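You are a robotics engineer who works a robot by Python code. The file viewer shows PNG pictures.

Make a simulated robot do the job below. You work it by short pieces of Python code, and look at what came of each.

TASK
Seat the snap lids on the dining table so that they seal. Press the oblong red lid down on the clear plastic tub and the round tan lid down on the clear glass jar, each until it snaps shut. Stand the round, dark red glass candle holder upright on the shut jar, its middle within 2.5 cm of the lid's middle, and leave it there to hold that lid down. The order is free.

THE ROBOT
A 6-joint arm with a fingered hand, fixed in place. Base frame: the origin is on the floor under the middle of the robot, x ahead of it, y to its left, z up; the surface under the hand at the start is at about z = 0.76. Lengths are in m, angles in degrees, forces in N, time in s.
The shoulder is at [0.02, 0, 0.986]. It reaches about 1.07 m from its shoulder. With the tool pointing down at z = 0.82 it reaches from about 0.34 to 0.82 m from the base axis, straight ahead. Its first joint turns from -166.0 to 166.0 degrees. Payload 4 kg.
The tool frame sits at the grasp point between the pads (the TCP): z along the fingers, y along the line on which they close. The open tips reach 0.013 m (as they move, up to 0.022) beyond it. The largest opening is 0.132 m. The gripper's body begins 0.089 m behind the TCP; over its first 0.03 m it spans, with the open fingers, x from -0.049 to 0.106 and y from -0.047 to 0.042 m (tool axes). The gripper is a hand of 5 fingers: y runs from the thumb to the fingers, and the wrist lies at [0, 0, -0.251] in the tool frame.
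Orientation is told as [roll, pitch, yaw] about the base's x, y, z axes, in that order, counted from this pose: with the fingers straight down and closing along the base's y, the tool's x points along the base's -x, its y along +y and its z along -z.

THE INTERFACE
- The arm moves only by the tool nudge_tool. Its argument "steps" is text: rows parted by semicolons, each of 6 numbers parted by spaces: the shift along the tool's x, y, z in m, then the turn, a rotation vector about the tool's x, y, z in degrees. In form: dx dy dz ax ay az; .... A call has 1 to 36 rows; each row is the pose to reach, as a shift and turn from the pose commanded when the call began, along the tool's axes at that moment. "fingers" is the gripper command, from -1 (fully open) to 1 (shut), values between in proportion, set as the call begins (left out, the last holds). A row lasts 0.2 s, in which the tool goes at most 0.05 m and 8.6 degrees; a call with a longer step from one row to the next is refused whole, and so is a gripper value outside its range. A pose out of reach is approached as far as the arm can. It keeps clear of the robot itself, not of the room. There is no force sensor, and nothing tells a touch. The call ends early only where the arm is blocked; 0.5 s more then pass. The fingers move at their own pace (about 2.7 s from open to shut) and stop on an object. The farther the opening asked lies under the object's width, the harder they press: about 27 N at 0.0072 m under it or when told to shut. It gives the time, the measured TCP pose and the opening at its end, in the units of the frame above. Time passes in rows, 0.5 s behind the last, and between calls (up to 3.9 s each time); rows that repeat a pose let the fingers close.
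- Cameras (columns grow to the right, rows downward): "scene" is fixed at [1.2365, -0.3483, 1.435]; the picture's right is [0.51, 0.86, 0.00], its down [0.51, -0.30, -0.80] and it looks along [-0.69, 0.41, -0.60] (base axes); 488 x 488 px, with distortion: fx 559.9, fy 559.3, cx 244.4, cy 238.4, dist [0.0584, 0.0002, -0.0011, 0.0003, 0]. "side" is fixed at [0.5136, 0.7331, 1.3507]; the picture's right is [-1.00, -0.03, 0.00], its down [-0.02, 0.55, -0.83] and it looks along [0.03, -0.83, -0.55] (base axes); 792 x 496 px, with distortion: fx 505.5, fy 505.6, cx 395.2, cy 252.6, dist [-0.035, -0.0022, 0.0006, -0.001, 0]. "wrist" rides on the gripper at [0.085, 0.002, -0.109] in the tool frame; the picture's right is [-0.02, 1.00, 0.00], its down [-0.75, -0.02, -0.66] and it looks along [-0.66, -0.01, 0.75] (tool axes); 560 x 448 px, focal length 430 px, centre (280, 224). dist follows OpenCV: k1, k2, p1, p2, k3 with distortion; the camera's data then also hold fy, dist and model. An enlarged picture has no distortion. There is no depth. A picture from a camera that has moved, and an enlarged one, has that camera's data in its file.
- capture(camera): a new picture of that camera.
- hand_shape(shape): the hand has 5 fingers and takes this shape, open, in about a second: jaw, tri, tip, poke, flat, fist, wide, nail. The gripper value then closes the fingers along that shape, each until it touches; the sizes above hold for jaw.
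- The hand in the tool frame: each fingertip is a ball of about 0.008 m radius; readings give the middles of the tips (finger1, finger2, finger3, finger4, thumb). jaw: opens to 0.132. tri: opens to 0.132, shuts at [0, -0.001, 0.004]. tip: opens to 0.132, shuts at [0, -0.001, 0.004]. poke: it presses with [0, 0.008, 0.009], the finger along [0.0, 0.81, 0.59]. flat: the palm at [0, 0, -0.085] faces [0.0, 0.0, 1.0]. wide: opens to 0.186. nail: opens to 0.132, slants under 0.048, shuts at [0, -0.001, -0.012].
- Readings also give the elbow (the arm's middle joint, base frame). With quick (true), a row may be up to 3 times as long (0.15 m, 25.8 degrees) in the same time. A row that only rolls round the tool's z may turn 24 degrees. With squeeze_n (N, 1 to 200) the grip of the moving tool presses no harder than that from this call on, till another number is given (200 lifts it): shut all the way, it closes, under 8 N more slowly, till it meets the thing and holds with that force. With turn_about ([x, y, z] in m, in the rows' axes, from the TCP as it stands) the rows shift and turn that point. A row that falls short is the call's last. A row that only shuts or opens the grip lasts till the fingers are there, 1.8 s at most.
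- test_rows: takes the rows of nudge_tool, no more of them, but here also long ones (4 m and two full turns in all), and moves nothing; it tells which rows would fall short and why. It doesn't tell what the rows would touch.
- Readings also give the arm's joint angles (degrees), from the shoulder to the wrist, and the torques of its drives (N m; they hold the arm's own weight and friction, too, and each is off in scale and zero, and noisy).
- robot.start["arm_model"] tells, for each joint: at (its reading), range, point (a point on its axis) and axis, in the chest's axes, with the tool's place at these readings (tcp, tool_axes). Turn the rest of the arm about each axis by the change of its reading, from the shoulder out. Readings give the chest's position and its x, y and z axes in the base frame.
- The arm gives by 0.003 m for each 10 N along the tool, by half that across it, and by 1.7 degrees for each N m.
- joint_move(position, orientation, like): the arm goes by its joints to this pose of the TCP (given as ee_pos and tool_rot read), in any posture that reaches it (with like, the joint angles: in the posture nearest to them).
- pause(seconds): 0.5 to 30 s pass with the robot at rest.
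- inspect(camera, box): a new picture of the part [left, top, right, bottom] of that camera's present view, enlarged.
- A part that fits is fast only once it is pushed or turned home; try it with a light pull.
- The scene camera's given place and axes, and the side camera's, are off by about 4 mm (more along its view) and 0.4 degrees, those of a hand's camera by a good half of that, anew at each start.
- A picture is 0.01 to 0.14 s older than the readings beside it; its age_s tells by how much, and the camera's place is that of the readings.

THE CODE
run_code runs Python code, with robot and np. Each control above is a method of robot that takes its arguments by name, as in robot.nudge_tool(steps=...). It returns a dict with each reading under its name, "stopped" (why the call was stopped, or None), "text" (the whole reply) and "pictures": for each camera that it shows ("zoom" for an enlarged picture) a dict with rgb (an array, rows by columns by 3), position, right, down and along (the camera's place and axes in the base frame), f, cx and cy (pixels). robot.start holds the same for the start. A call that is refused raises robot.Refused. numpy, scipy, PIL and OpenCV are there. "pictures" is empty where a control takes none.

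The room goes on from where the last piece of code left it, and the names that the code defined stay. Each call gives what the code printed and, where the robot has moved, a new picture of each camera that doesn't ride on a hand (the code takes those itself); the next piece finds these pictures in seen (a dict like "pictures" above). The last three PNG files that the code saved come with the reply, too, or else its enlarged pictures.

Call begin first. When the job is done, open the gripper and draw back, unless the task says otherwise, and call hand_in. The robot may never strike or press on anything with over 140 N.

Request:
begin()

```text
The code runs in /workdir/runs/start0.
t: 0.0
ee_pos: [0.5205, -0.1463, 1.0937]
tool_rot: [-0.1, 0.0, 0.0]
width: 0.132
shape: jaw
fingertips: [[0.0351, 0.0737, 0.0046], [0.0122, 0.0733, 0.0047], [-0.0114, 0.0739, 0.0053], [-0.0338, 0.0739, 0.0057], [0.0001, -0.0759, 0.0039]]
joint angles: [16.3, 16.4, 0.0, 90.4, 0.0, 73.2, -106.3]
joint torques: [0.21, -18.9, 1.19, -9.4, -0.01, 0.03, 0.03]
elbow: [0.1822, -0.045, 1.4117]
chest position: [0.0012, -0.0012, 0.9862]
chest axes: [[1.0, 0.0002, 0.0], [-0.0002, 1.0, 0.0], [0.0, 0.0, 1.0]]
at 0 s; pictures: scene, side
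```

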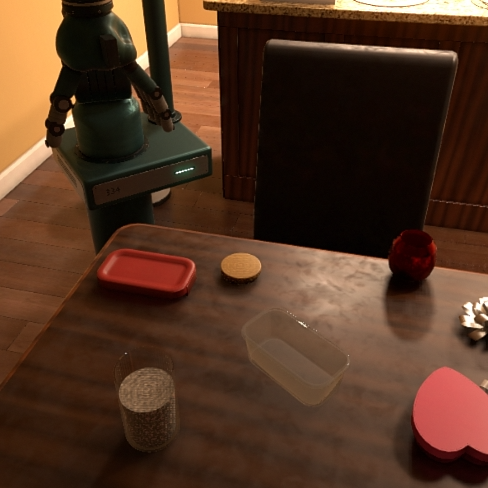

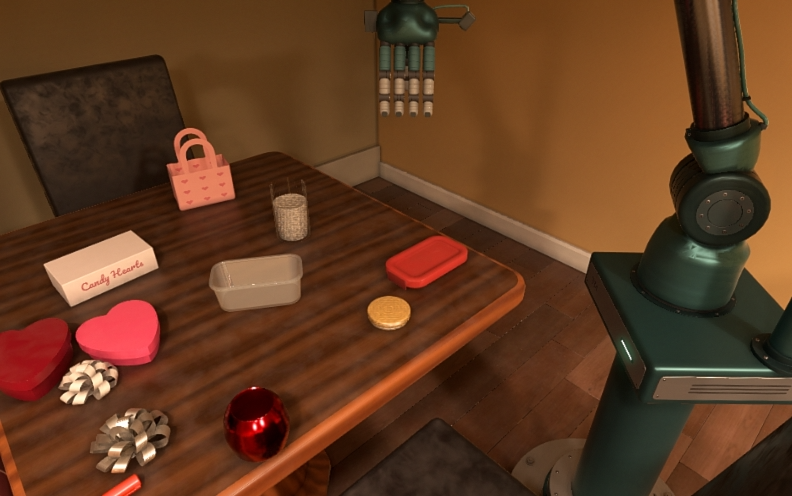

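```python
import numpy as np, cv2
from PIL import Image
print(robot.start.keys())
print(robot.start['arm_model'])
for k,v in robot.start['pictures'].items(): print(k,{a:b for a,b in v.items() if a!='rgb'})
def save(p,name,s=1):
    im=Image.fromarray(p['rgb']); 
    if s!=1: im=im.resize((int(im.width*s),int(im.height*s)),Image.LANCZOS)
    im.save(name)
r=robot.capture(camera='wrist'); print(r['text']); w0=r['pictures']['wrist']; save(w0,'w0.png',2)
print({a:b for a,b in w0.items() if a!='rgb'})
z1=robot.inspect(camera='side',box=[350,220,490,340])['pictures']['zoom']; save(z1,'z1.png')
z2=robot.inspect(camera='side',box=[190,165,340,325])['pictures']['zoom']; save(z2,'z2.png')
print({a:b for a,b in z1.items() if a!='rgb'},z1['rgb'].shape)
```

```text
dict_keys(['stopped', 'text', 't', 'ee_pos', 'tool_rot', 'width', 'shape', 'fingertips', 'joint angles', 'joint torques', 'elbow', 'chest position', 'chest axes', 'pictures', 'arm_model'])
{'at': [16.31, 16.42, 0.0, 90.41, -0.04, 73.17, -106.29], 'range': [[-164.0, 164.0], [-84.0, 118.0], [0.0, 0.0], [2.0, 147.0], [-84.0, 84.0], [-115.0, 115.0], [-172.0, 172.0]], 'point': [[0.02, 0.0, -0.1761], [0.02, 0.0, 0.0], [0.057, -0.0108, 0.1309], [0.1805, -0.047, 0.4248], [0.4427, -0.1237, 0.3843], [0.5199, -0.1463, 0.3599], [0.5199, -0.1463, 0.2899]], 'axis': [[0.0, 0.0, -1.0], [0.2809, 0.9597, 0.0], [0.0, 0.0, 0.0], [0.2809, 0.9597, 0.0], [-0.2779, 0.0813, -0.9572], [0.2803, 0.9599, 0.0002], [0.0, 0.0002, -1.0]], 'slides': [False, False, False, False, False, False, False], 'tcp': [0.5199, -0.1462, 0.1086], 'tool_axes': [[-1.0, -0.0002, 0.0], [-0.0002, 1.0, 0.0002], [0.0, 0.0002, -1.0]]}
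scene {'position': array([ 1.2365, -0.3483,  1.435 ]), 'right': array([0.511 , 0.8596, 0.    ]), 'down': array([ 0.5129, -0.3049, -0.8025]), 'along': array([-0.6898,  0.4101, -0.5967]), 'f': 559.9, 'cx': 244.4, 'cy': 238.4, 'fy': 559.3, 'dist': array([ 0.0584,  0.0002, -0.0011,  0.0003,  0.    ]), 'model': 'radial', 'age_s': 0.06}
wrist {'position': array([ 0.4346, -0.1446,  1.2033]), 'right': array([0.0185, 0.9998, 0.0014]), 'down': array([ 0.7529, -0.0149,  0.658 ]), 'along': array([ 0.6578, -0.0112, -0.7531]), 'f': 429.6, 'cx': 280.0, 'cy': 224.0, 'age_s': 0.045}
side {'position': array([0.5136, 0.7331, 1.3507]), 'right': array([-0.9994, -0.0334,  0.    ]), 'down': array([-0.0184,  0.5507, -0.8345]), 'along': array([ 0.0279, -0.8341, -0.551 ]), 'f': 505.5, 'cx': 395.2, 'cy': 252.6, 'fy': 505.6, 'dist': array([-0.035 , -0.0022,  0.0006, -0.001 ,  0.    ]), 'model': 'radial', 'age_s': 0.06}
taken
{'position': array([ 0.4346, -0.1446,  1.2033]), 'right': array([0.0185, 0.9998, 0.0014]), 'down': array([ 0.7529, -0.0149,  0.658 ]), 'along': array([ 0.6578, -0.0112, -0.7531]), 'f': 429.6, 'cx': 280.0, 'cy': 224.0, 'age_s': 0.045}
{'position': array([0.5136, 0.7331, 1.3507]), 'right': array([-0.9994, -0.0334,  0.    ]), 'down': array([-0.0184,  0.5507, -0.8345]), 'along': array([ 0.0279, -0.8341, -0.551 ]), 'f': 2093.8, 'cx': 292.7, 'cy': 135.2, 'age_s': 0.06} (498, 792, 3)
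at 0 s; pictures: w0.png, z1.png, z2.png
```

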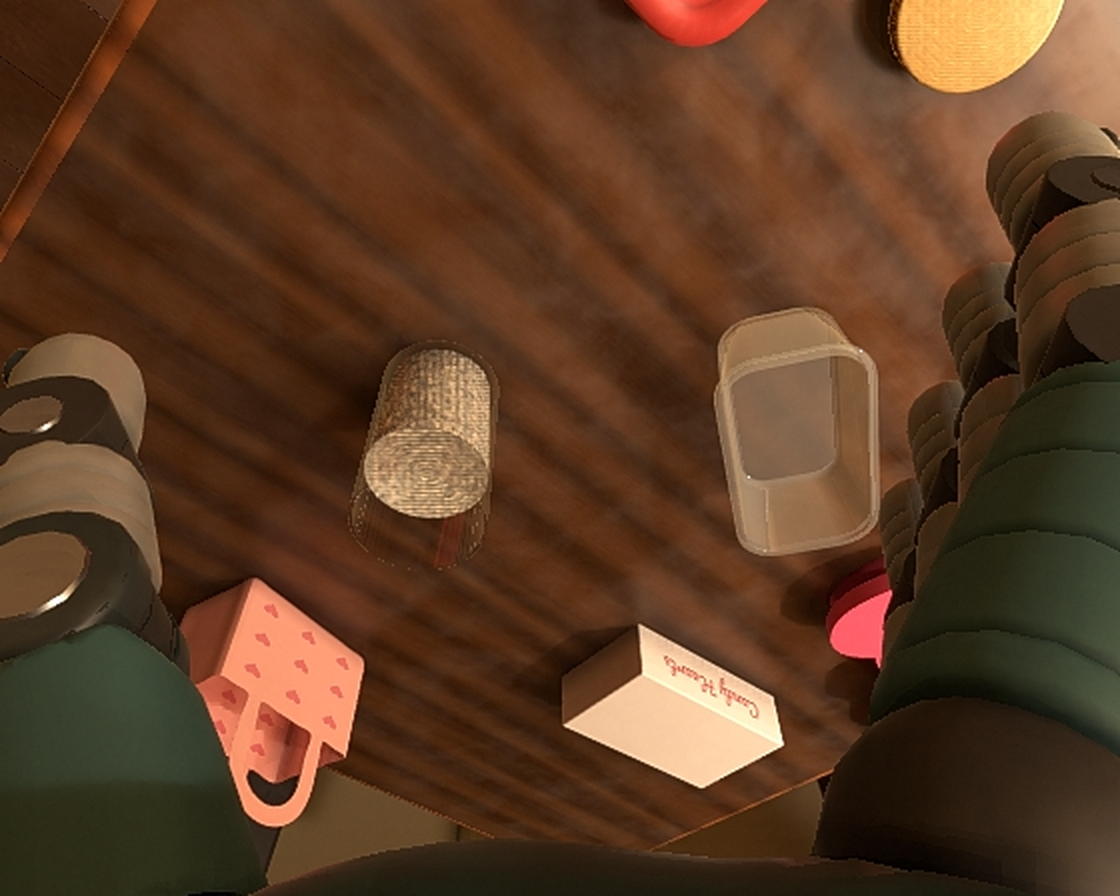

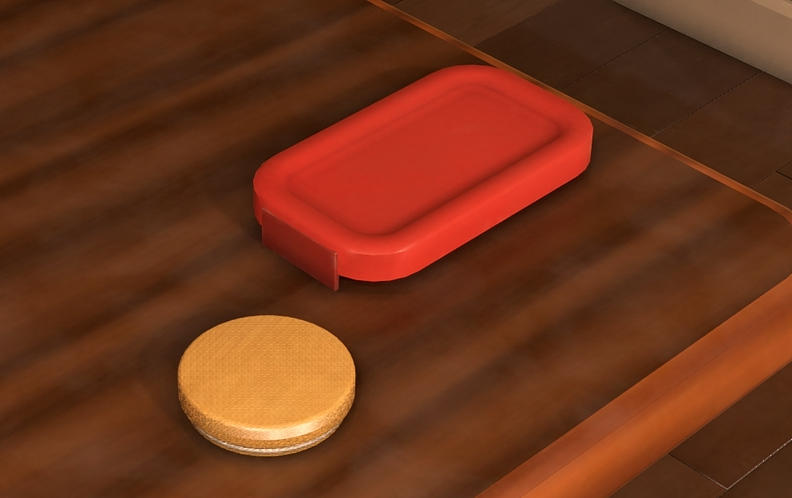

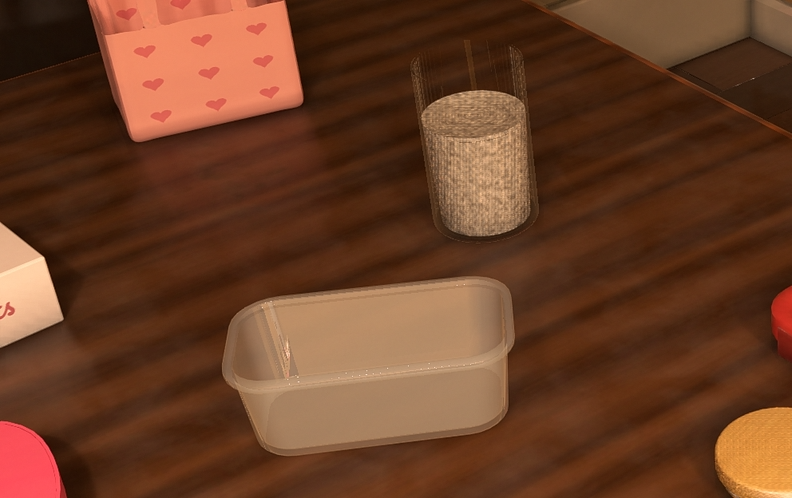

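```python
z3=robot.inspect(camera='scene',box=[90,230,210,320])['pictures']['zoom']; save(z3,'z3.png',1.8)
z4=robot.inspect(camera='scene',box=[200,230,282,312])['pictures']['zoom']; save(z4,'z4.png',1.8)
z5=robot.inspect(camera='scene',box=[85,335,205,460])['pictures']['zoom']; save(z5,'z5.png',1.8)
print(z3['rgb'].shape,z4['rgb'].shape,z5['rgb'].shape)
```

```text
(488, 488, 3) (488, 488, 3) (488, 488, 3)
at 0 s; pictures: z3.png, z4.png, z5.png
```

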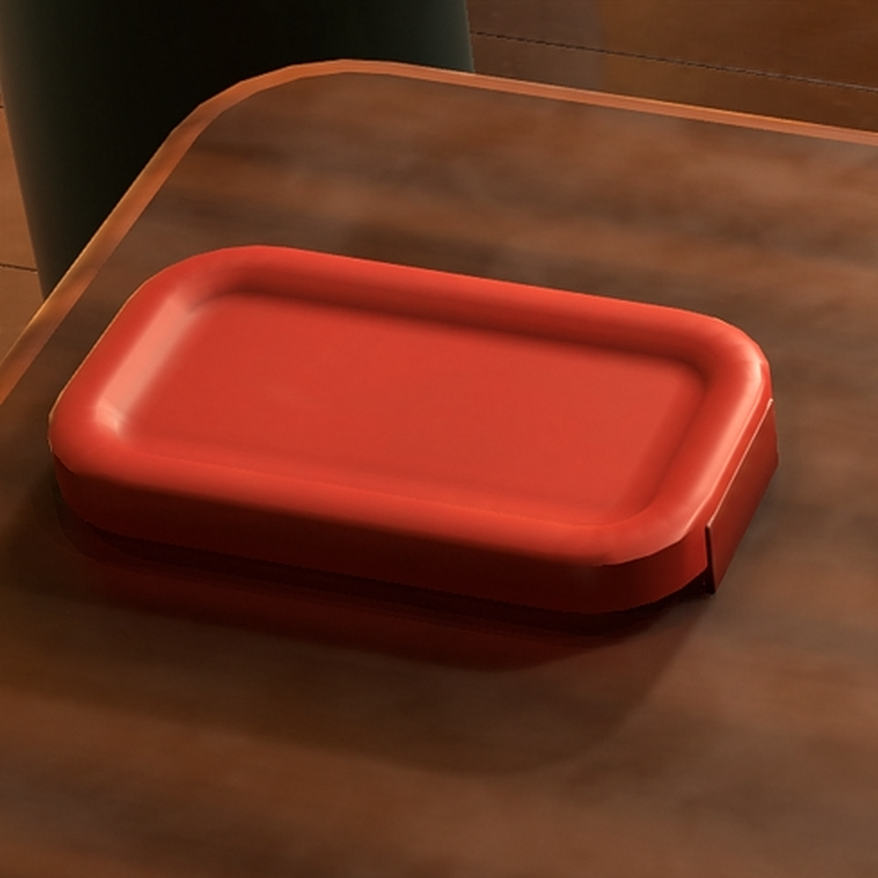

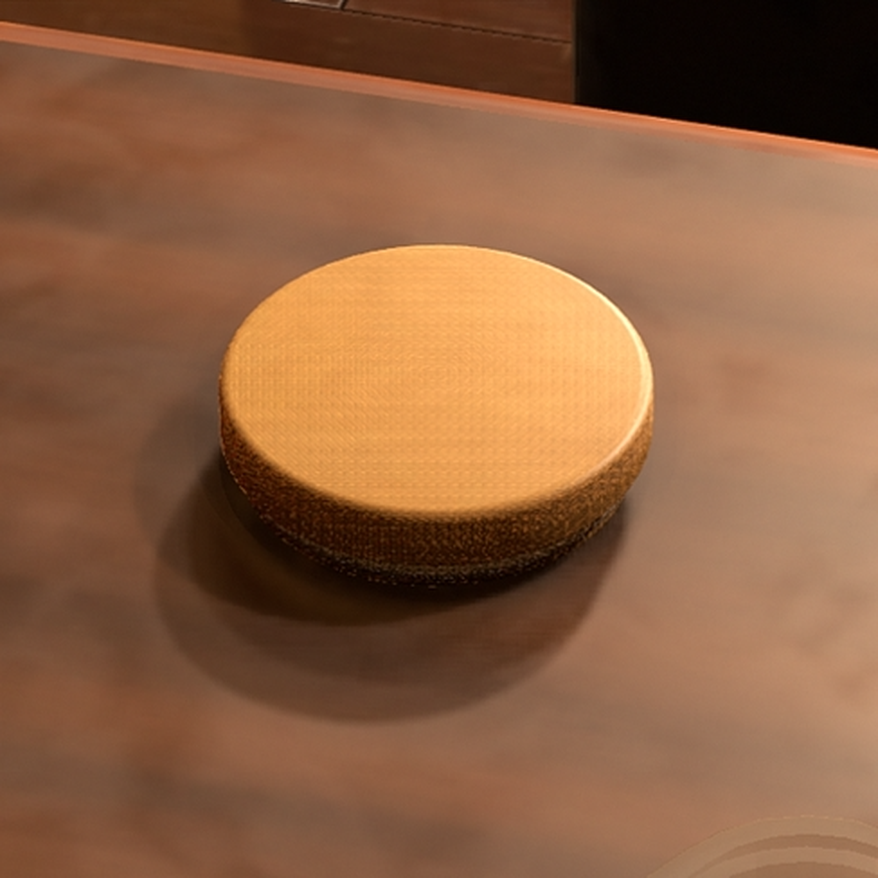

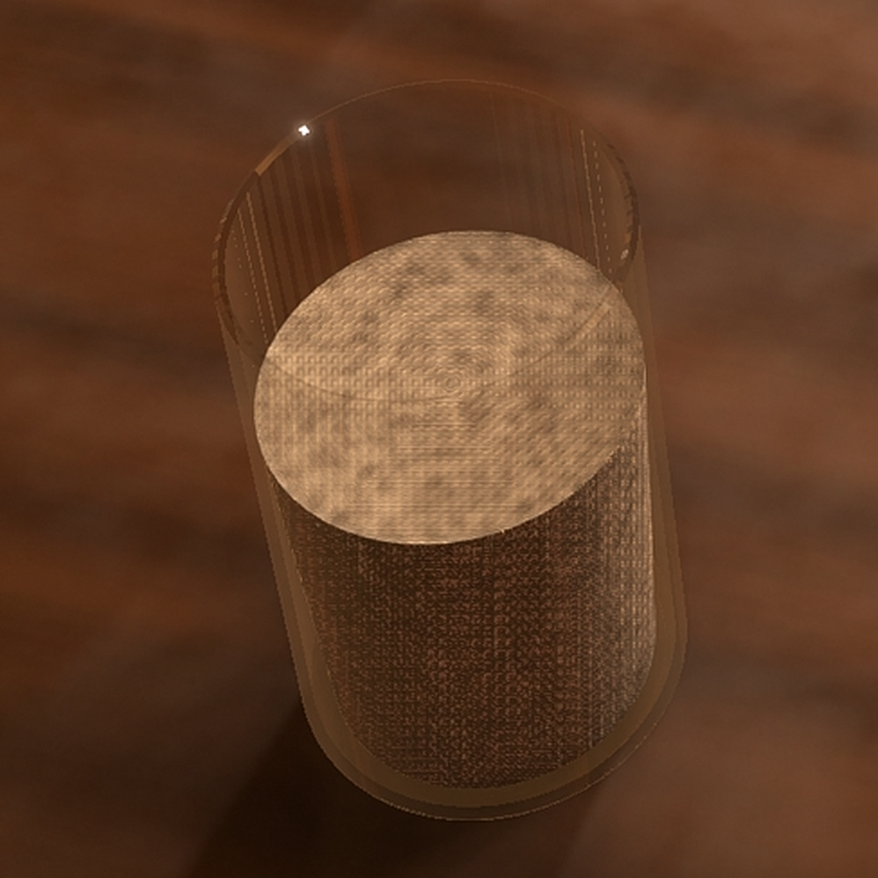

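```python
z6=robot.inspect(camera='scene',box=[232,295,362,415])['pictures']['zoom']; save(z6,'z6.png',1.8)
z7=robot.inspect(camera='scene',box=[370,215,455,300])['pictures']['zoom']; save(z7,'z7.png',1.8)
z8=robot.inspect(camera='side',box=[190,375,322,470])['pictures']['zoom']; save(z8,'z8.png',1.3)
print(z6['rgb'].shape,z7['rgb'].shape,z8['rgb'].shape)
```

```text
(488, 488, 3) (488, 488, 3) (498, 792, 3)
at 0 s; pictures: z6.png, z7.png, z8.png
```

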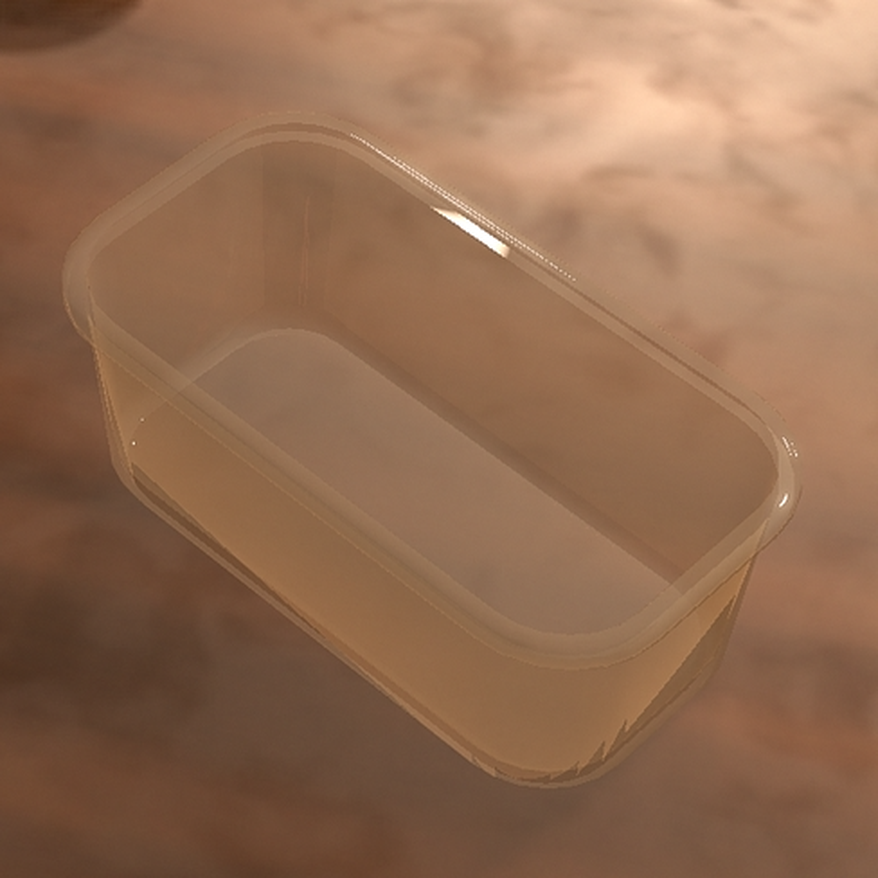

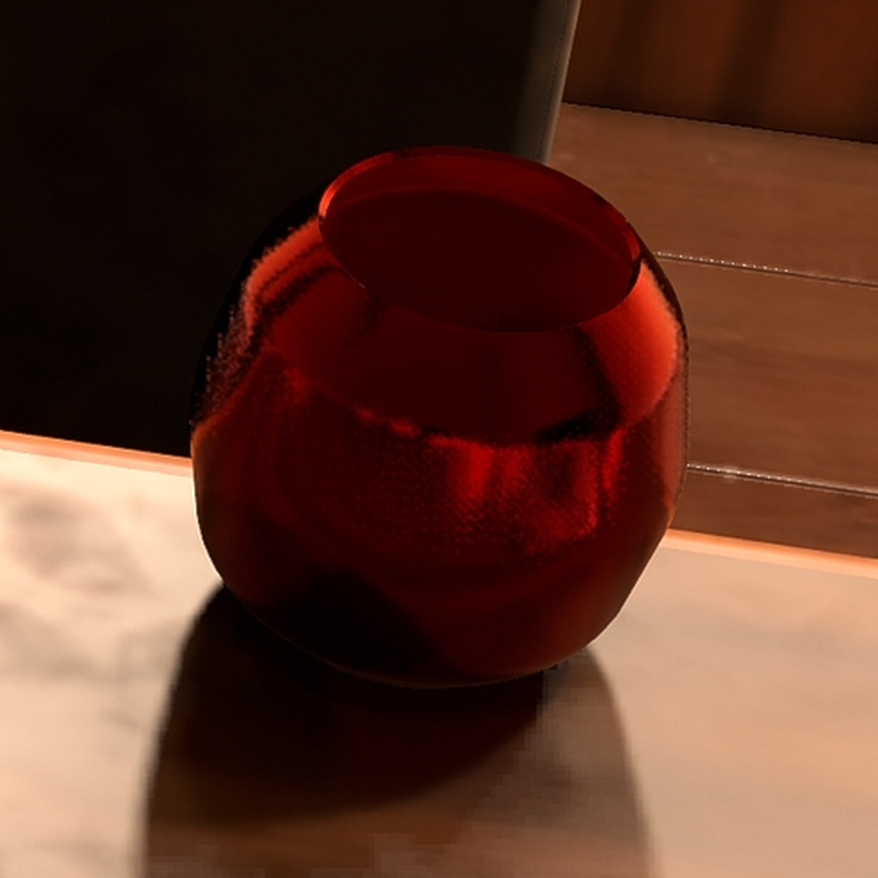

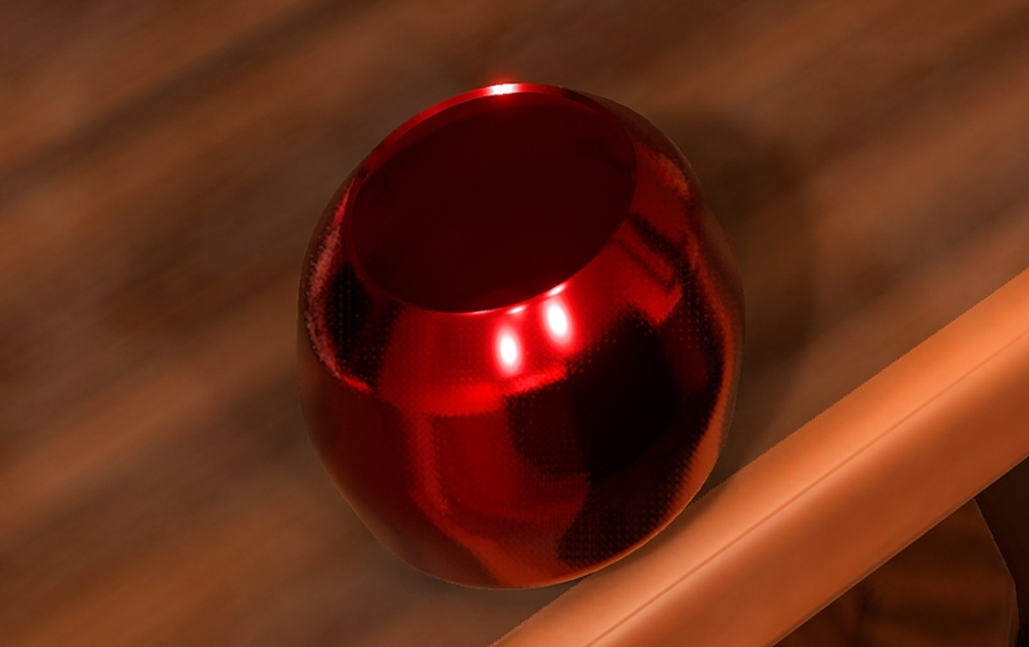

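```python
from scipy.spatial.transform import Rotation as Rot
from scipy.optimize import least_squares
def ray(p,u,v,s=1):
    u=(u+0.5)/s-0.5 if s!=1 else u; v=(v+0.5)/s-0.5 if s!=1 else v
    x=(u-p['cx'])/p['f']; y=(v-p['cy'])/p.get('fy',p['f'])
    if 'dist' in p:
        q=cv2.undistortPoints(np.array([[[x,y]]],float),np.eye(3),np.array(p['dist'],float))[0,0]; x,y=q
    d=p['along']+x*p['right']+y*p['down']; return np.array(p['position']),d/np.linalg.norm(d)
def onz(p,u,v,z,s=1):
    o,d=ray(p,u,v,s); return o+d*(z-o[2])/d[2]
def tri(*rs):
    A=np.zeros((3,3));b=np.zeros(3)
    for o,d in rs:
        M=np.eye(3)-np.outer(d,d);A+=M;b+=M@o
    x=np.linalg.solve(A,b); return x,[round(float(np.linalg.norm(np.cross(x-o,d))),4) for o,d in rs]
def proj(p,X):
    X=np.atleast_2d(X)-p['position']; z=X@p['along']; x=X@p['right']/z; y=X@p['down']/z
    if 'dist' in p:
        k1,k2,p1,p2,k3=p['dist']; r2=x*x+y*y; k=1+k1*r2+k2*r2*r2+k3*r2**3
        x,y=x*k+2*p1*x*y+p2*(r2+2*x*x), y*k+p1*(r2+2*y*y)+2*p2*x*y
    return np.c_[p['cx']+p['f']*x,p['cy']+p.get('fy',p['f'])*y]
np.set_printoptions(precision=4,suppress=True)
print('tan top',tri(ray(z1,266,372),ray(z4,436,378,1.8)))
print('red tab bottom',tri(ray(z1,337,291),ray(z3,777,463,1.8)))
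print('red tab bottom2',tri(ray(z1,263,246),ray(z3,714,594,1.8)))
print('red tab top',tri(ray(z1,337,253),ray(z3,772,400,1.8)))
print('red mid',tri(ray(z1,424,155),ray(z3,412,395,1.8)))
print('fill top',tri(ray(z2,473,114),ray(z5,451,384,1.8),ray(w0,427,470,2)))
print('jar top',tri(ray(z2,467,62),ray(z5,426,238,1.8)))
print('tub top',tri(ray(z2,369,331),ray(z6,432,372,1.8),ray(w0,797,455,2)))
print('candle top',tri(ray(z8,492,197,1.3),ray(z7,480,238,1.8)))
```

```text
tan top (array([0.5479, 0.0528, 0.7812]), [0.0004, 0.0004])
red tab bottom (array([ 0.5194, -0.0257,  0.7638]), [0.001, 0.001])
red tab bottom2 (array([ 0.5546, -0.0601,  0.7633]), [0.0007, 0.0007])
red tab top (array([ 0.5198, -0.0262,  0.7849]), [0.0011, 0.0011])
red mid (array([ 0.4785, -0.1028,  0.7885]), [0.0, 0.0])
fill top (array([ 0.7695, -0.2225,  0.8438]), [0.0037, 0.0045, 0.0061])
jar top (array([ 0.7715, -0.2191,  0.8869]), [0.0006, 0.0006])
tub top (array([ 0.7878, -0.0008,  0.8172]), [0.0033, 0.0071, 0.0084])
candle top (array([0.7073, 0.3177, 0.8446]), [0.0003, 0.0003])
at 0 s; pictures: none, as the robot has not moved
```

```python
R0=np.diag([-1.,1,-1])
def Rof(rpy): return Rot.from_euler('xyz',rpy,degrees=True).as_matrix()@R0
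def rpyof(R): return Rot.from_matrix(R@R0).as_euler('xyz',degrees=True)
class S: pass
st=S(); st.p=np.array([0.5200,-0.1463,1.0942]); st.R=Rof([0,0,0]); st.last=robot.start
LOG=[]
def rows_to(p,R,step=0.03,astep=7,hold=0,ease=True):
    dp=st.R.T@(np.array(p)-st.p); rv=Rot.from_matrix(st.R.T@R).as_rotvec(degrees=True)
    n=max(1,int(np.ceil(np.linalg.norm(dp)/step)),int(np.ceil(np.linalg.norm(rv)/astep)))
    ts=list(np.arange(1,n+1)/n)
    if ease and n>=3:
        ts=[0.4/n]+ts[:-1]+[1-0.4/n,1]
    ts+= [1]*hold
    return [np.r_[dp*t,rv*t] for t in ts]
def fmt(rows): return '; '.join(' '.join('%.5f'%x for x in r) for r in rows)
def show(r):
    print('t',r['t'],'pos',r['ee_pos'],'rot',r['tool_rot'],'w',r['width'],'stop',r['stopped'],'| err mm',np.round((np.array(r['ee_pos'])-st.p)*1000,1),'\n  q',r['joint angles'],'tq',r['joint torques'])
def go(p=None,rpy=None,step=0.03,astep=7,hold=1,R=None,v=True,**kw):
    p=st.p.copy() if p is None else np.array(p,float)
    if R is None: R=st.R if rpy is None else Rof(rpy)
    rows=rows_to(p,R,step,astep,hold)
    assert len(rows)<=36,len(rows)
    r=robot.nudge_tool(steps=fmt(rows),**kw)
    st.p=p; st.R=R; st.last=r
    LOG.append((p.copy(),R.copy(),{k:v_ for k,v_ in r.items() if k!='pictures'}))
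    if v: show(r)
    if r['stopped']: print('STOPPED',r['text']); raise RuntimeError('stopped')
    return r
def test(p,rpy):
    dp=st.R.T@(np.array(p)-st.p); rv=Rot.from_matrix(st.R.T@Rof(rpy)).as_rotvec(degrees=True)
    print(p,rpy,robot.test_rows(steps=fmt([np.r_[dp,rv]]))['text'])
W={}
def wcap(name,s=2):
    r=robot.capture(camera='wrist'); p=r['pictures']['wrist']; p['cmd']=(st.p.copy(),st.R.copy()); p['read']=(np.array(st.last['ee_pos']),st.last['tool_rot']); W[name]=p; save(p,name+'.png',s); return p
def zoom(cam,box,name,s=1):
    p=robot.inspect(camera=cam,box=[int(b) for b in box])['pictures']['zoom']; p['cmd']=(st.p.copy(),st.R.copy()); W[name]=p; save(p,name+'.png',s); return p
test([0.45,-0.05,1.0],[0,0,0]); test([0.77,-0.22,0.95],[0,0,0]);test([0.77,-0.22,1.05],[0,0,0]); test([0.79,0,0.85],[0,0,0]); test([0.707,0.318,0.8],[0,0,0]); test([0.707,0.318,1.0],[0,0,0])
r=go([0.43,-0.05,0.98],[0,0,0]); print(r['text'])
wcap('w1');
```

```text
[0.45, -0.05, 1.0] [0, 0, 0] every row is in reach
fingertips at the last pose, as now bent (base frame): [[0.415, 0.024, 0.995], [0.438, 0.024, 0.995], [0.462, 0.024, 0.995], [0.485, 0.024, 0.995], [0.45, -0.126, 0.997]]
[0.77, -0.22, 0.95] [0, 0, 0] every row is in reach
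fingertips at the last pose, as now bent (base frame): [[0.735, -0.146, 0.945], [0.758, -0.146, 0.945], [0.782, -0.146, 0.945], [0.805, -0.146, 0.945], [0.77, -0.296, 0.947]]
[0.77, -0.22, 1.05] [0, 0, 0] would fall short: row 1 (row 1: the arm is stretched; short by 0.031 m and 0.0 degrees; no clear posture reaches the last pose from here; it does with the tool turned by [0.0, -30.0, 0.0] degrees about the base axes)
fingertips at the last pose, as now bent (base frame): [[0.735, -0.146, 1.045], [0.758, -0.146, 1.045], [0.782, -0.146, 1.045], [0.805, -0.146, 1.045], [0.77, -0.296, 1.047]]
[0.79, 0, 0.85] [0, 0, 0] every row is in reach
fingertips at the last pose, as now bent (base frame): [[0.755, 0.074, 0.845], [0.778, 0.074, 0.845], [0.802, 0.074, 0.845], [0.825, 0.074, 0.845], [0.79, -0.076, 0.847]]
[0.707, 0.318, 0.8] [0, 0, 0] every row is in reach
fingertips at the last pose, as now bent (base frame): [[0.672, 0.392, 0.795], [0.695, 0.392, 0.795], [0.719, 0.392, 0.795], [0.742, 0.392, 0.795], [0.707, 0.242, 0.797]]
[0.707, 0.318, 1.0] [0, 0, 0] every row is in reach
fingertips at the last pose, as now bent (base frame): [[0.672, 0.392, 0.995], [0.695, 0.392, 0.995], [0.719, 0.392, 0.995], [0.742, 0.392, 0.995], [0.707, 0.242, 0.997]]
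t 2.2 pos [0.4293, -0.0498, 0.979] rot [-0.1, 0.0, 0.0] w 0.132 stop None | err mm [-0.7  0.2 -1. ] 
  q [7.0, 9.1, 0.0, 120.5, 0.0, 50.3, -97.1] tq [0.16, -15.27, 0.64, -8.04, -0.02, 0.05, 0.01]
t: 2.2
ee_pos: [0.4293, -0.0498, 0.979]
tool_rot: [-0.1, 0.0, 0.0]
width: 0.132
shape: jaw
fingertips: [[0.0351, 0.0737, 0.0046], [0.0122, 0.0733, 0.0047], [-0.0114, 0.0739, 0.0053], [-0.0338, 0.0739, 0.0057], [0.0001, -0.0759, 0.0039]]
joint angles: [7.0, 9.1, 0.0, 120.5, 0.0, 50.3, -97.1]
joint torques: [0.16, -15.27, 0.64, -8.04, -0.02, 0.05, 0.01]
elbow: [0.1328, -0.0134, 1.4259]
joints allow a turn about the tool's z of: [270.0, -70.0]
chest position: [0.0012, -0.0012, 0.9862]
chest axes: [[1.0, 0.0, 0.0], [0.0, 1.0, 0.0], [0.0, 0.0, 1.0]]
at 2 s; pictures: scene, side, w1.png
```

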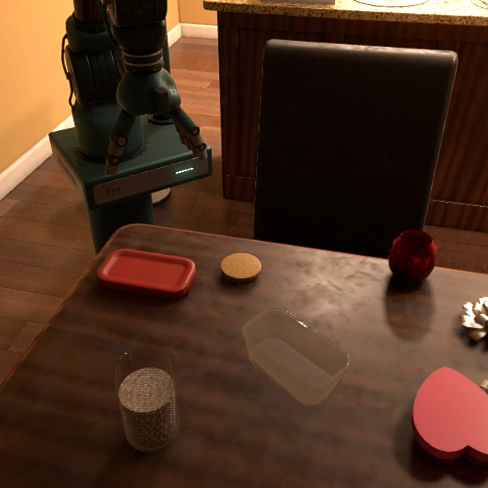

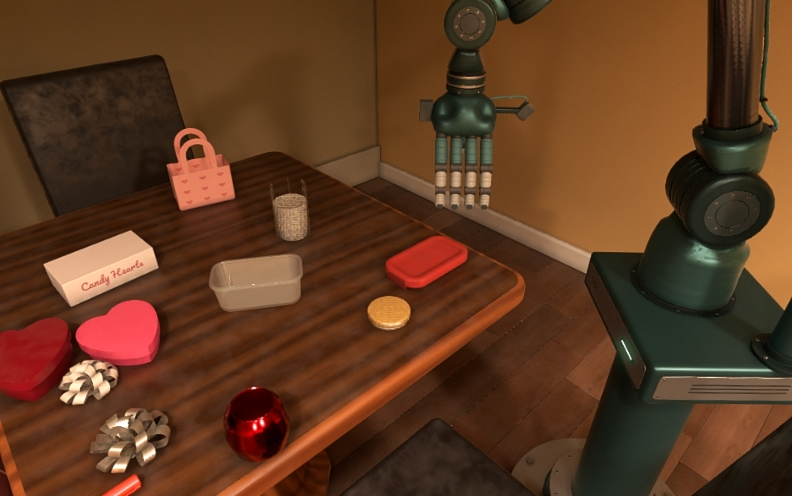

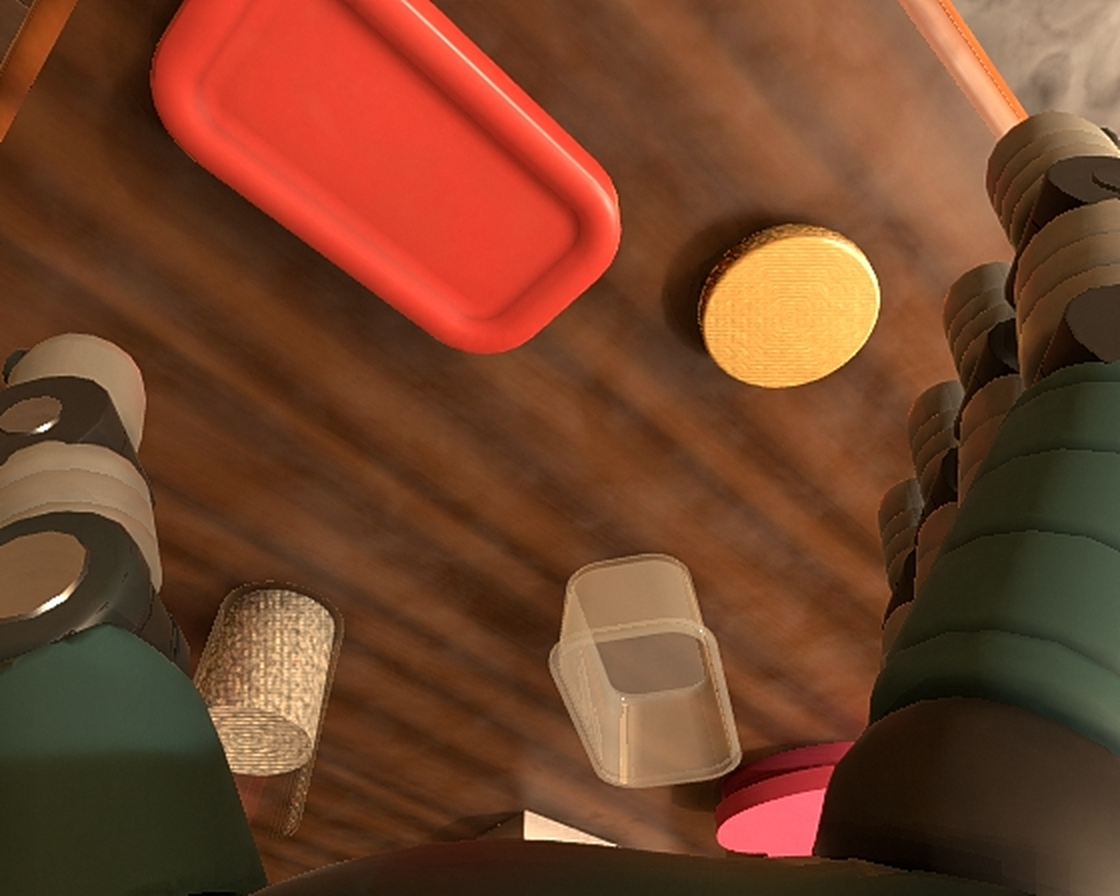

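```python
r=go([0.435,-0.147,0.93],[0,0,45]); wcap('w2')
r=go([0.4785,-0.103,0.87],[0,0,45]); wcap('w3');
```

```text
t 4.6 pos [0.4352, -0.1471, 0.9279] rot [0.2, -0.3, 44.9] w 0.132 stop None | err mm [ 0.2 -0.1 -2.1] 
  q [19.7, 16.1, 0.0, 120.2, -0.3, 43.8, -154.3] tq [-0.47, -18.1, 1.06, -7.85, 0.04, 0.13, 0.12]
t 5.9 pos [0.4784, -0.1025, 0.871] rot [0.1, -0.1, 44.8] w 0.132 stop None | err mm [-0.1  0.5  1. ] 
  q [12.7, 24.2, 0.0, 118.9, -0.2, 36.9, -147.4] tq [0.17, -20.75, 0.89, -6.91, 0.0, -0.06, 0.01]
at 6 s; pictures: scene, side, w2.png, w3.png
```

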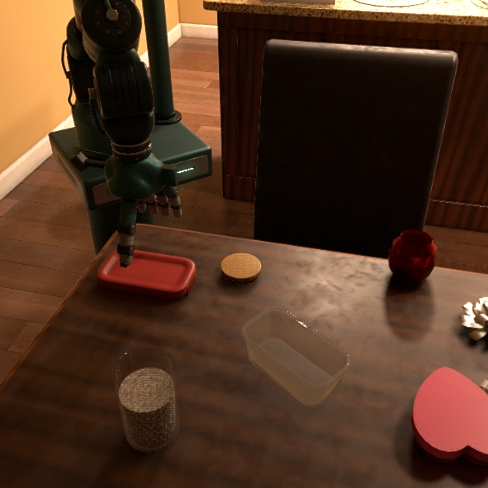

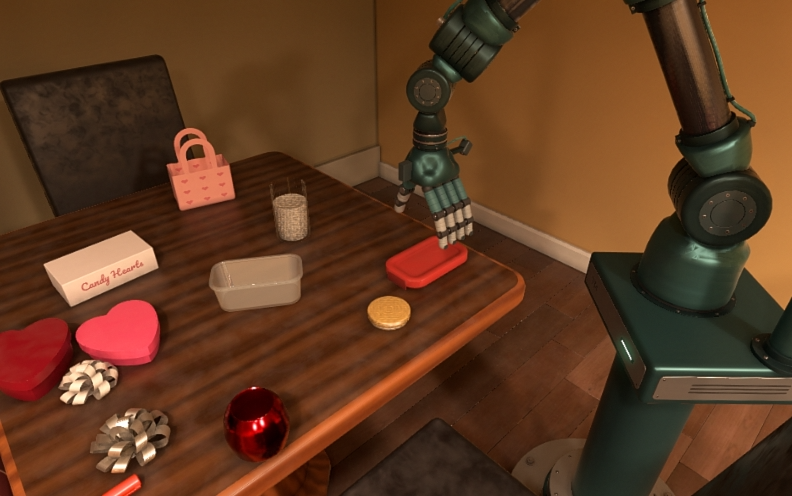

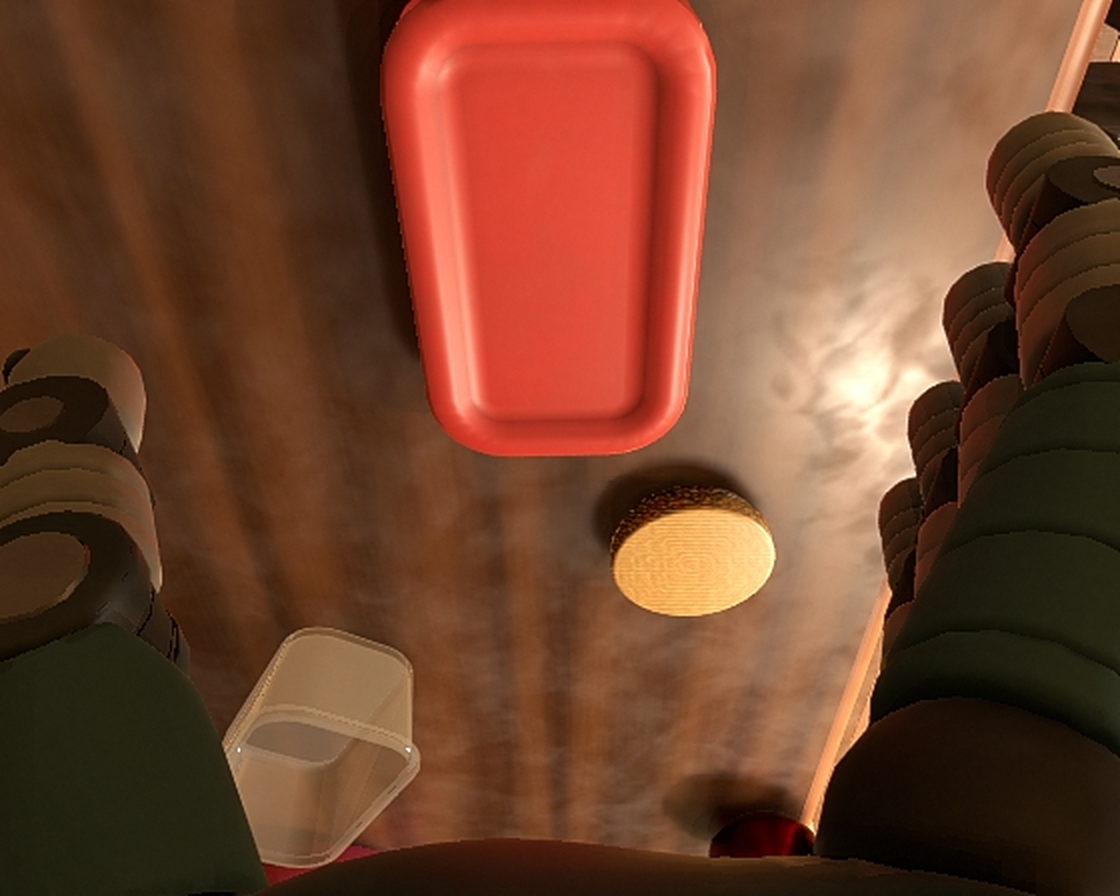

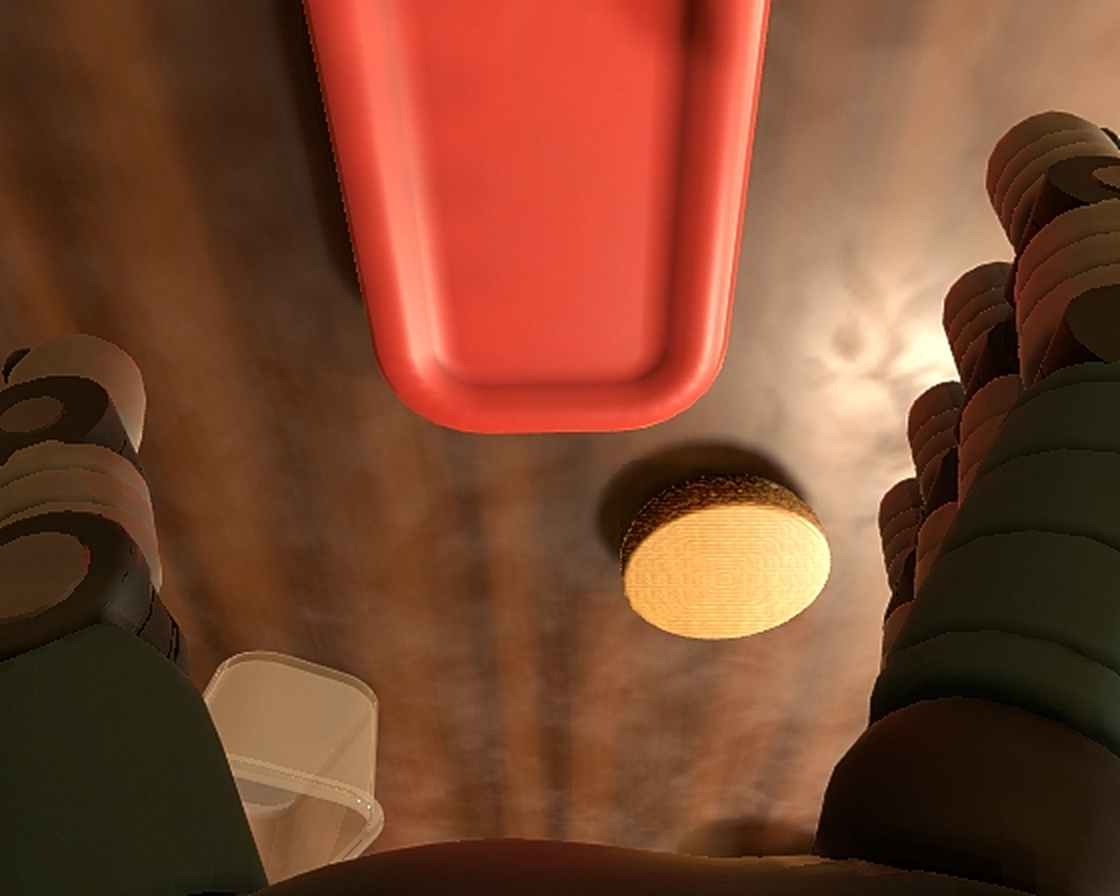

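```python
r=go([0.55,0.05,0.90],[0,0,0],hold=3); wcap('w4')
r=go([0.72,-0.015,0.95],[0,0,12],hold=3); wcap('w5')
r=go([0.78,0.0,0.89],[0,0,12],hold=3); wcap('w6');
```

```text
t 8.4 pos [0.5502, 0.0506, 0.8999] rot [-0.3, -0.1, -0.1] w 0.132 stop None | err mm [ 0.2  0.6 -0.1] 
  q [-5.5, 27.7, 0.0, 106.1, 0.3, 46.2, -84.5] tq [-0.11, -23.84, 0.52, -7.39, 0.02, -0.14, -0.01]
t 10.9 pos [0.7191, -0.0147, 0.9496] rot [0.1, 0.2, 12.0] w 0.132 stop None | err mm [-0.9  0.3 -0.4] 
  q [1.3, 44.9, 0.0, 64.0, -0.1, 71.3, -103.1] tq [-0.08, -32.29, 0.88, -9.52, 0.14, -0.01, -0.03]
t 12.6 pos [0.7791, -0.0009, 0.8889] rot [0.1, 0.2, 11.9] w 0.132 stop None | err mm [-0.9 -0.9 -1.1] 
  q [0.0, 57.6, 0.0, 47.6, -0.1, 75.1, -101.9] tq [0.48, -36.41, 0.64, -9.44, 0.09, -0.02, 0.02]
at 13 s; pictures: scene, side, w4.png, w5.png, w6.png
```

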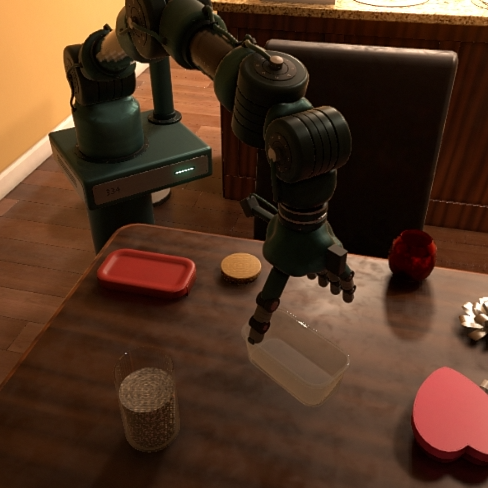

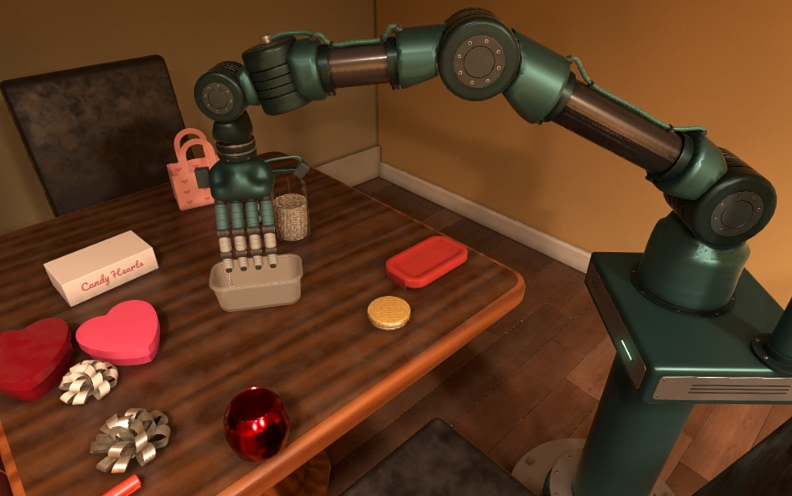

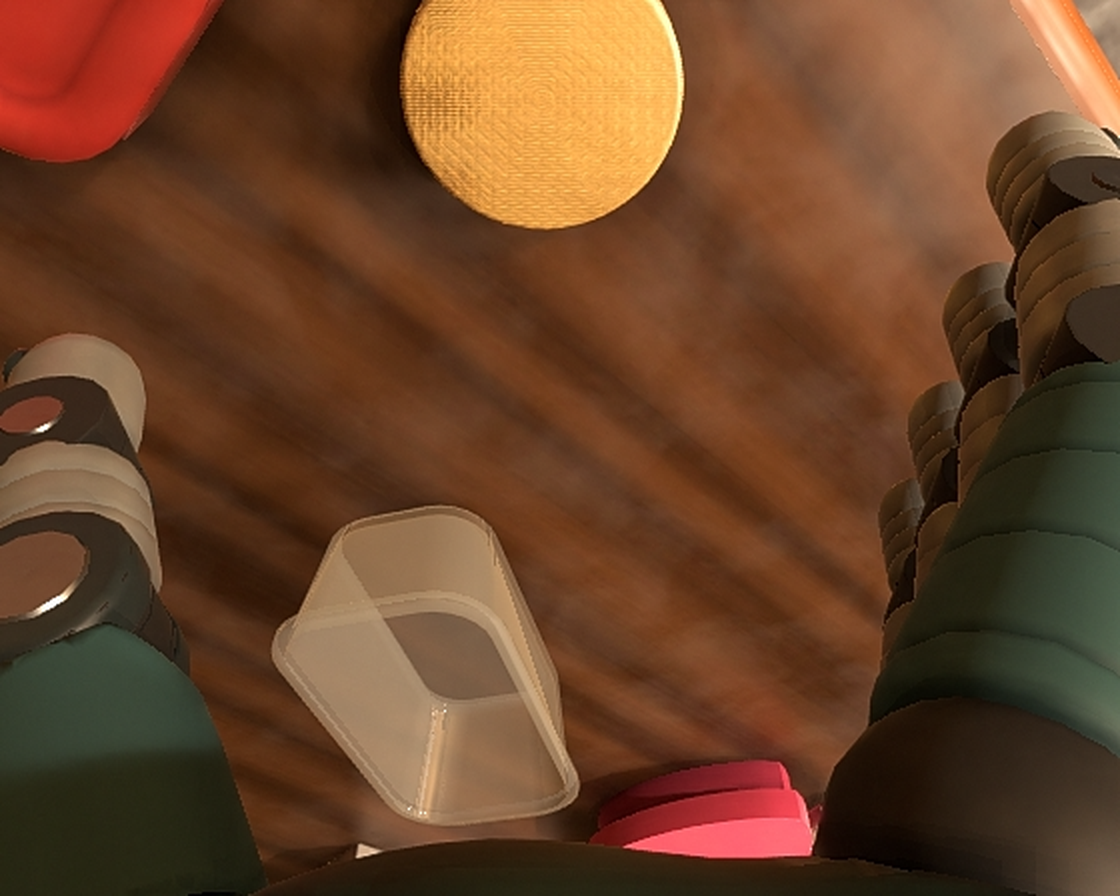

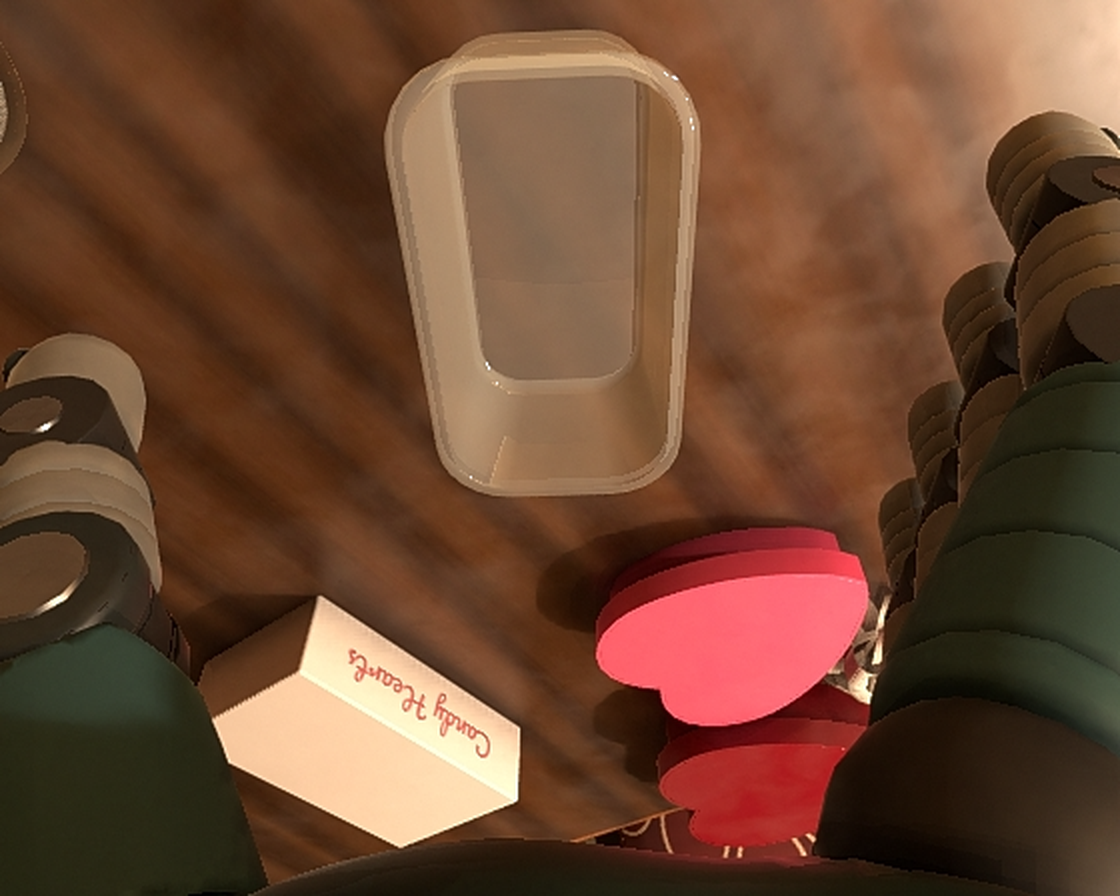

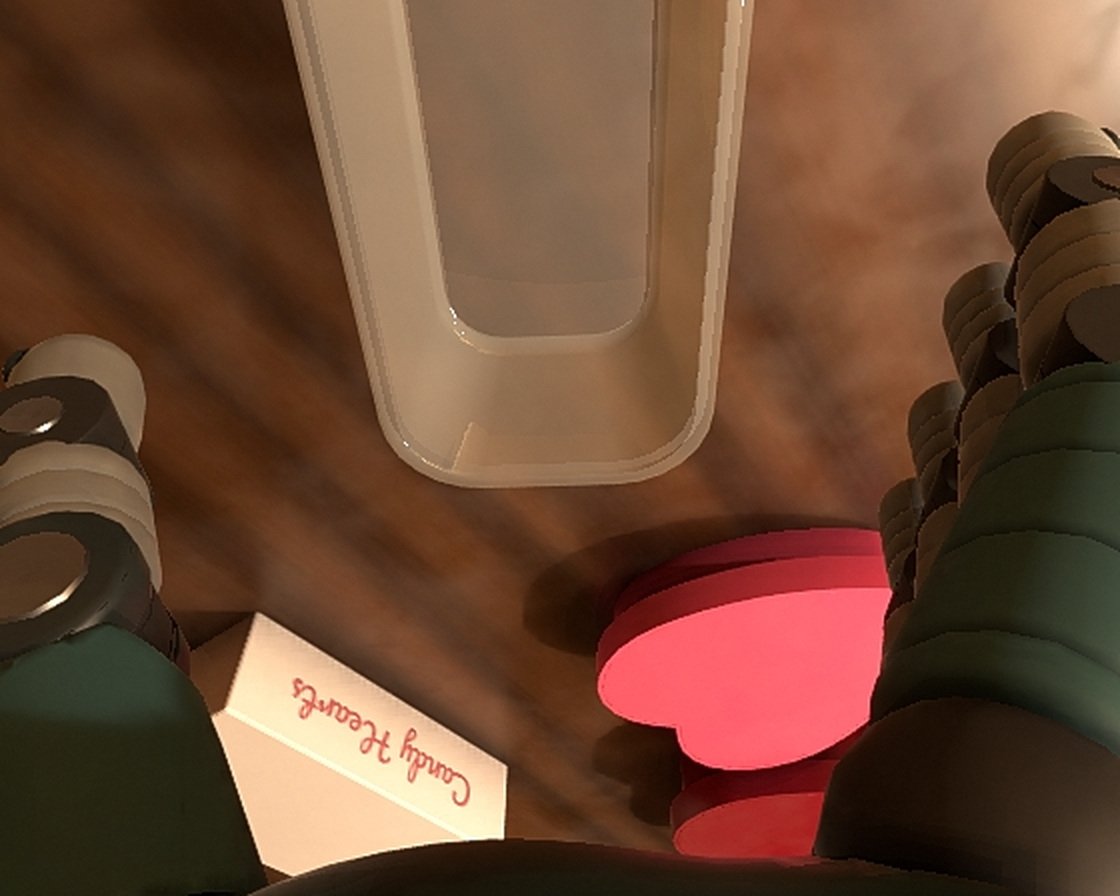

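```python
r=go([0.74,-0.03,0.98],[0,0,0],hold=0)
r=go([0.73,-0.22,0.98],[0,0,0],hold=3); wcap('w7')
r=go([0.77,-0.22,0.94],[0,0,0],hold=3); wcap('w8')
r=go([0.77,-0.19,0.97],[0,0,-90],hold=3); wcap('w9');
```

```text
t 14.2 pos [0.7398, -0.0287, 0.9801] rot [0.1, -0.3, 0.0] w 0.132 stop None | err mm [-0.2  1.3  0.1] 
  q [2.4, 47.2, 0.0, 54.5, -0.5, 78.1, -91.9] tq [0.47, -31.97, 0.39, -9.41, 0.11, -0.01, 0.04]
t 16.7 pos [0.7293, -0.2203, 0.9786] rot [0.1, -0.3, 0.0] w 0.132 stop None | err mm [-0.7 -0.3 -1.4] 
  q [17.3, 51.8, 0.0, 45.3, -1.1, 82.7, -106.3] tq [-0.23, -34.7, 0.82, -9.88, 0.15, -0.07, 0.1]
t 17.8 pos [0.7696, -0.2192, 0.9406] rot [0.0, 0.1, 0.0] w 0.132 stop None | err mm [-0.4  0.8  0.6] 
  q [16.6, 63.3, 0.0, 27.1, -2.8, 89.6, -103.8] tq [0.31, -37.06, 1.11, -9.39, -0.04, 0.01, 0.01]
t 21.5 pos [0.7689, -0.1897, 0.9695] rot [0.2, 0.1, -89.9] w 0.132 stop None | err mm [-1.1  0.3 -0.5] 
  q [13.5, 60.9, 0.0, 27.5, 6.9, 91.4, -20.5] tq [0.16, -36.34, 1.25, -9.72, 0.13, 0.06, -0.02]
at 22 s; pictures: scene, side, w7.png, w8.png, w9.png
```

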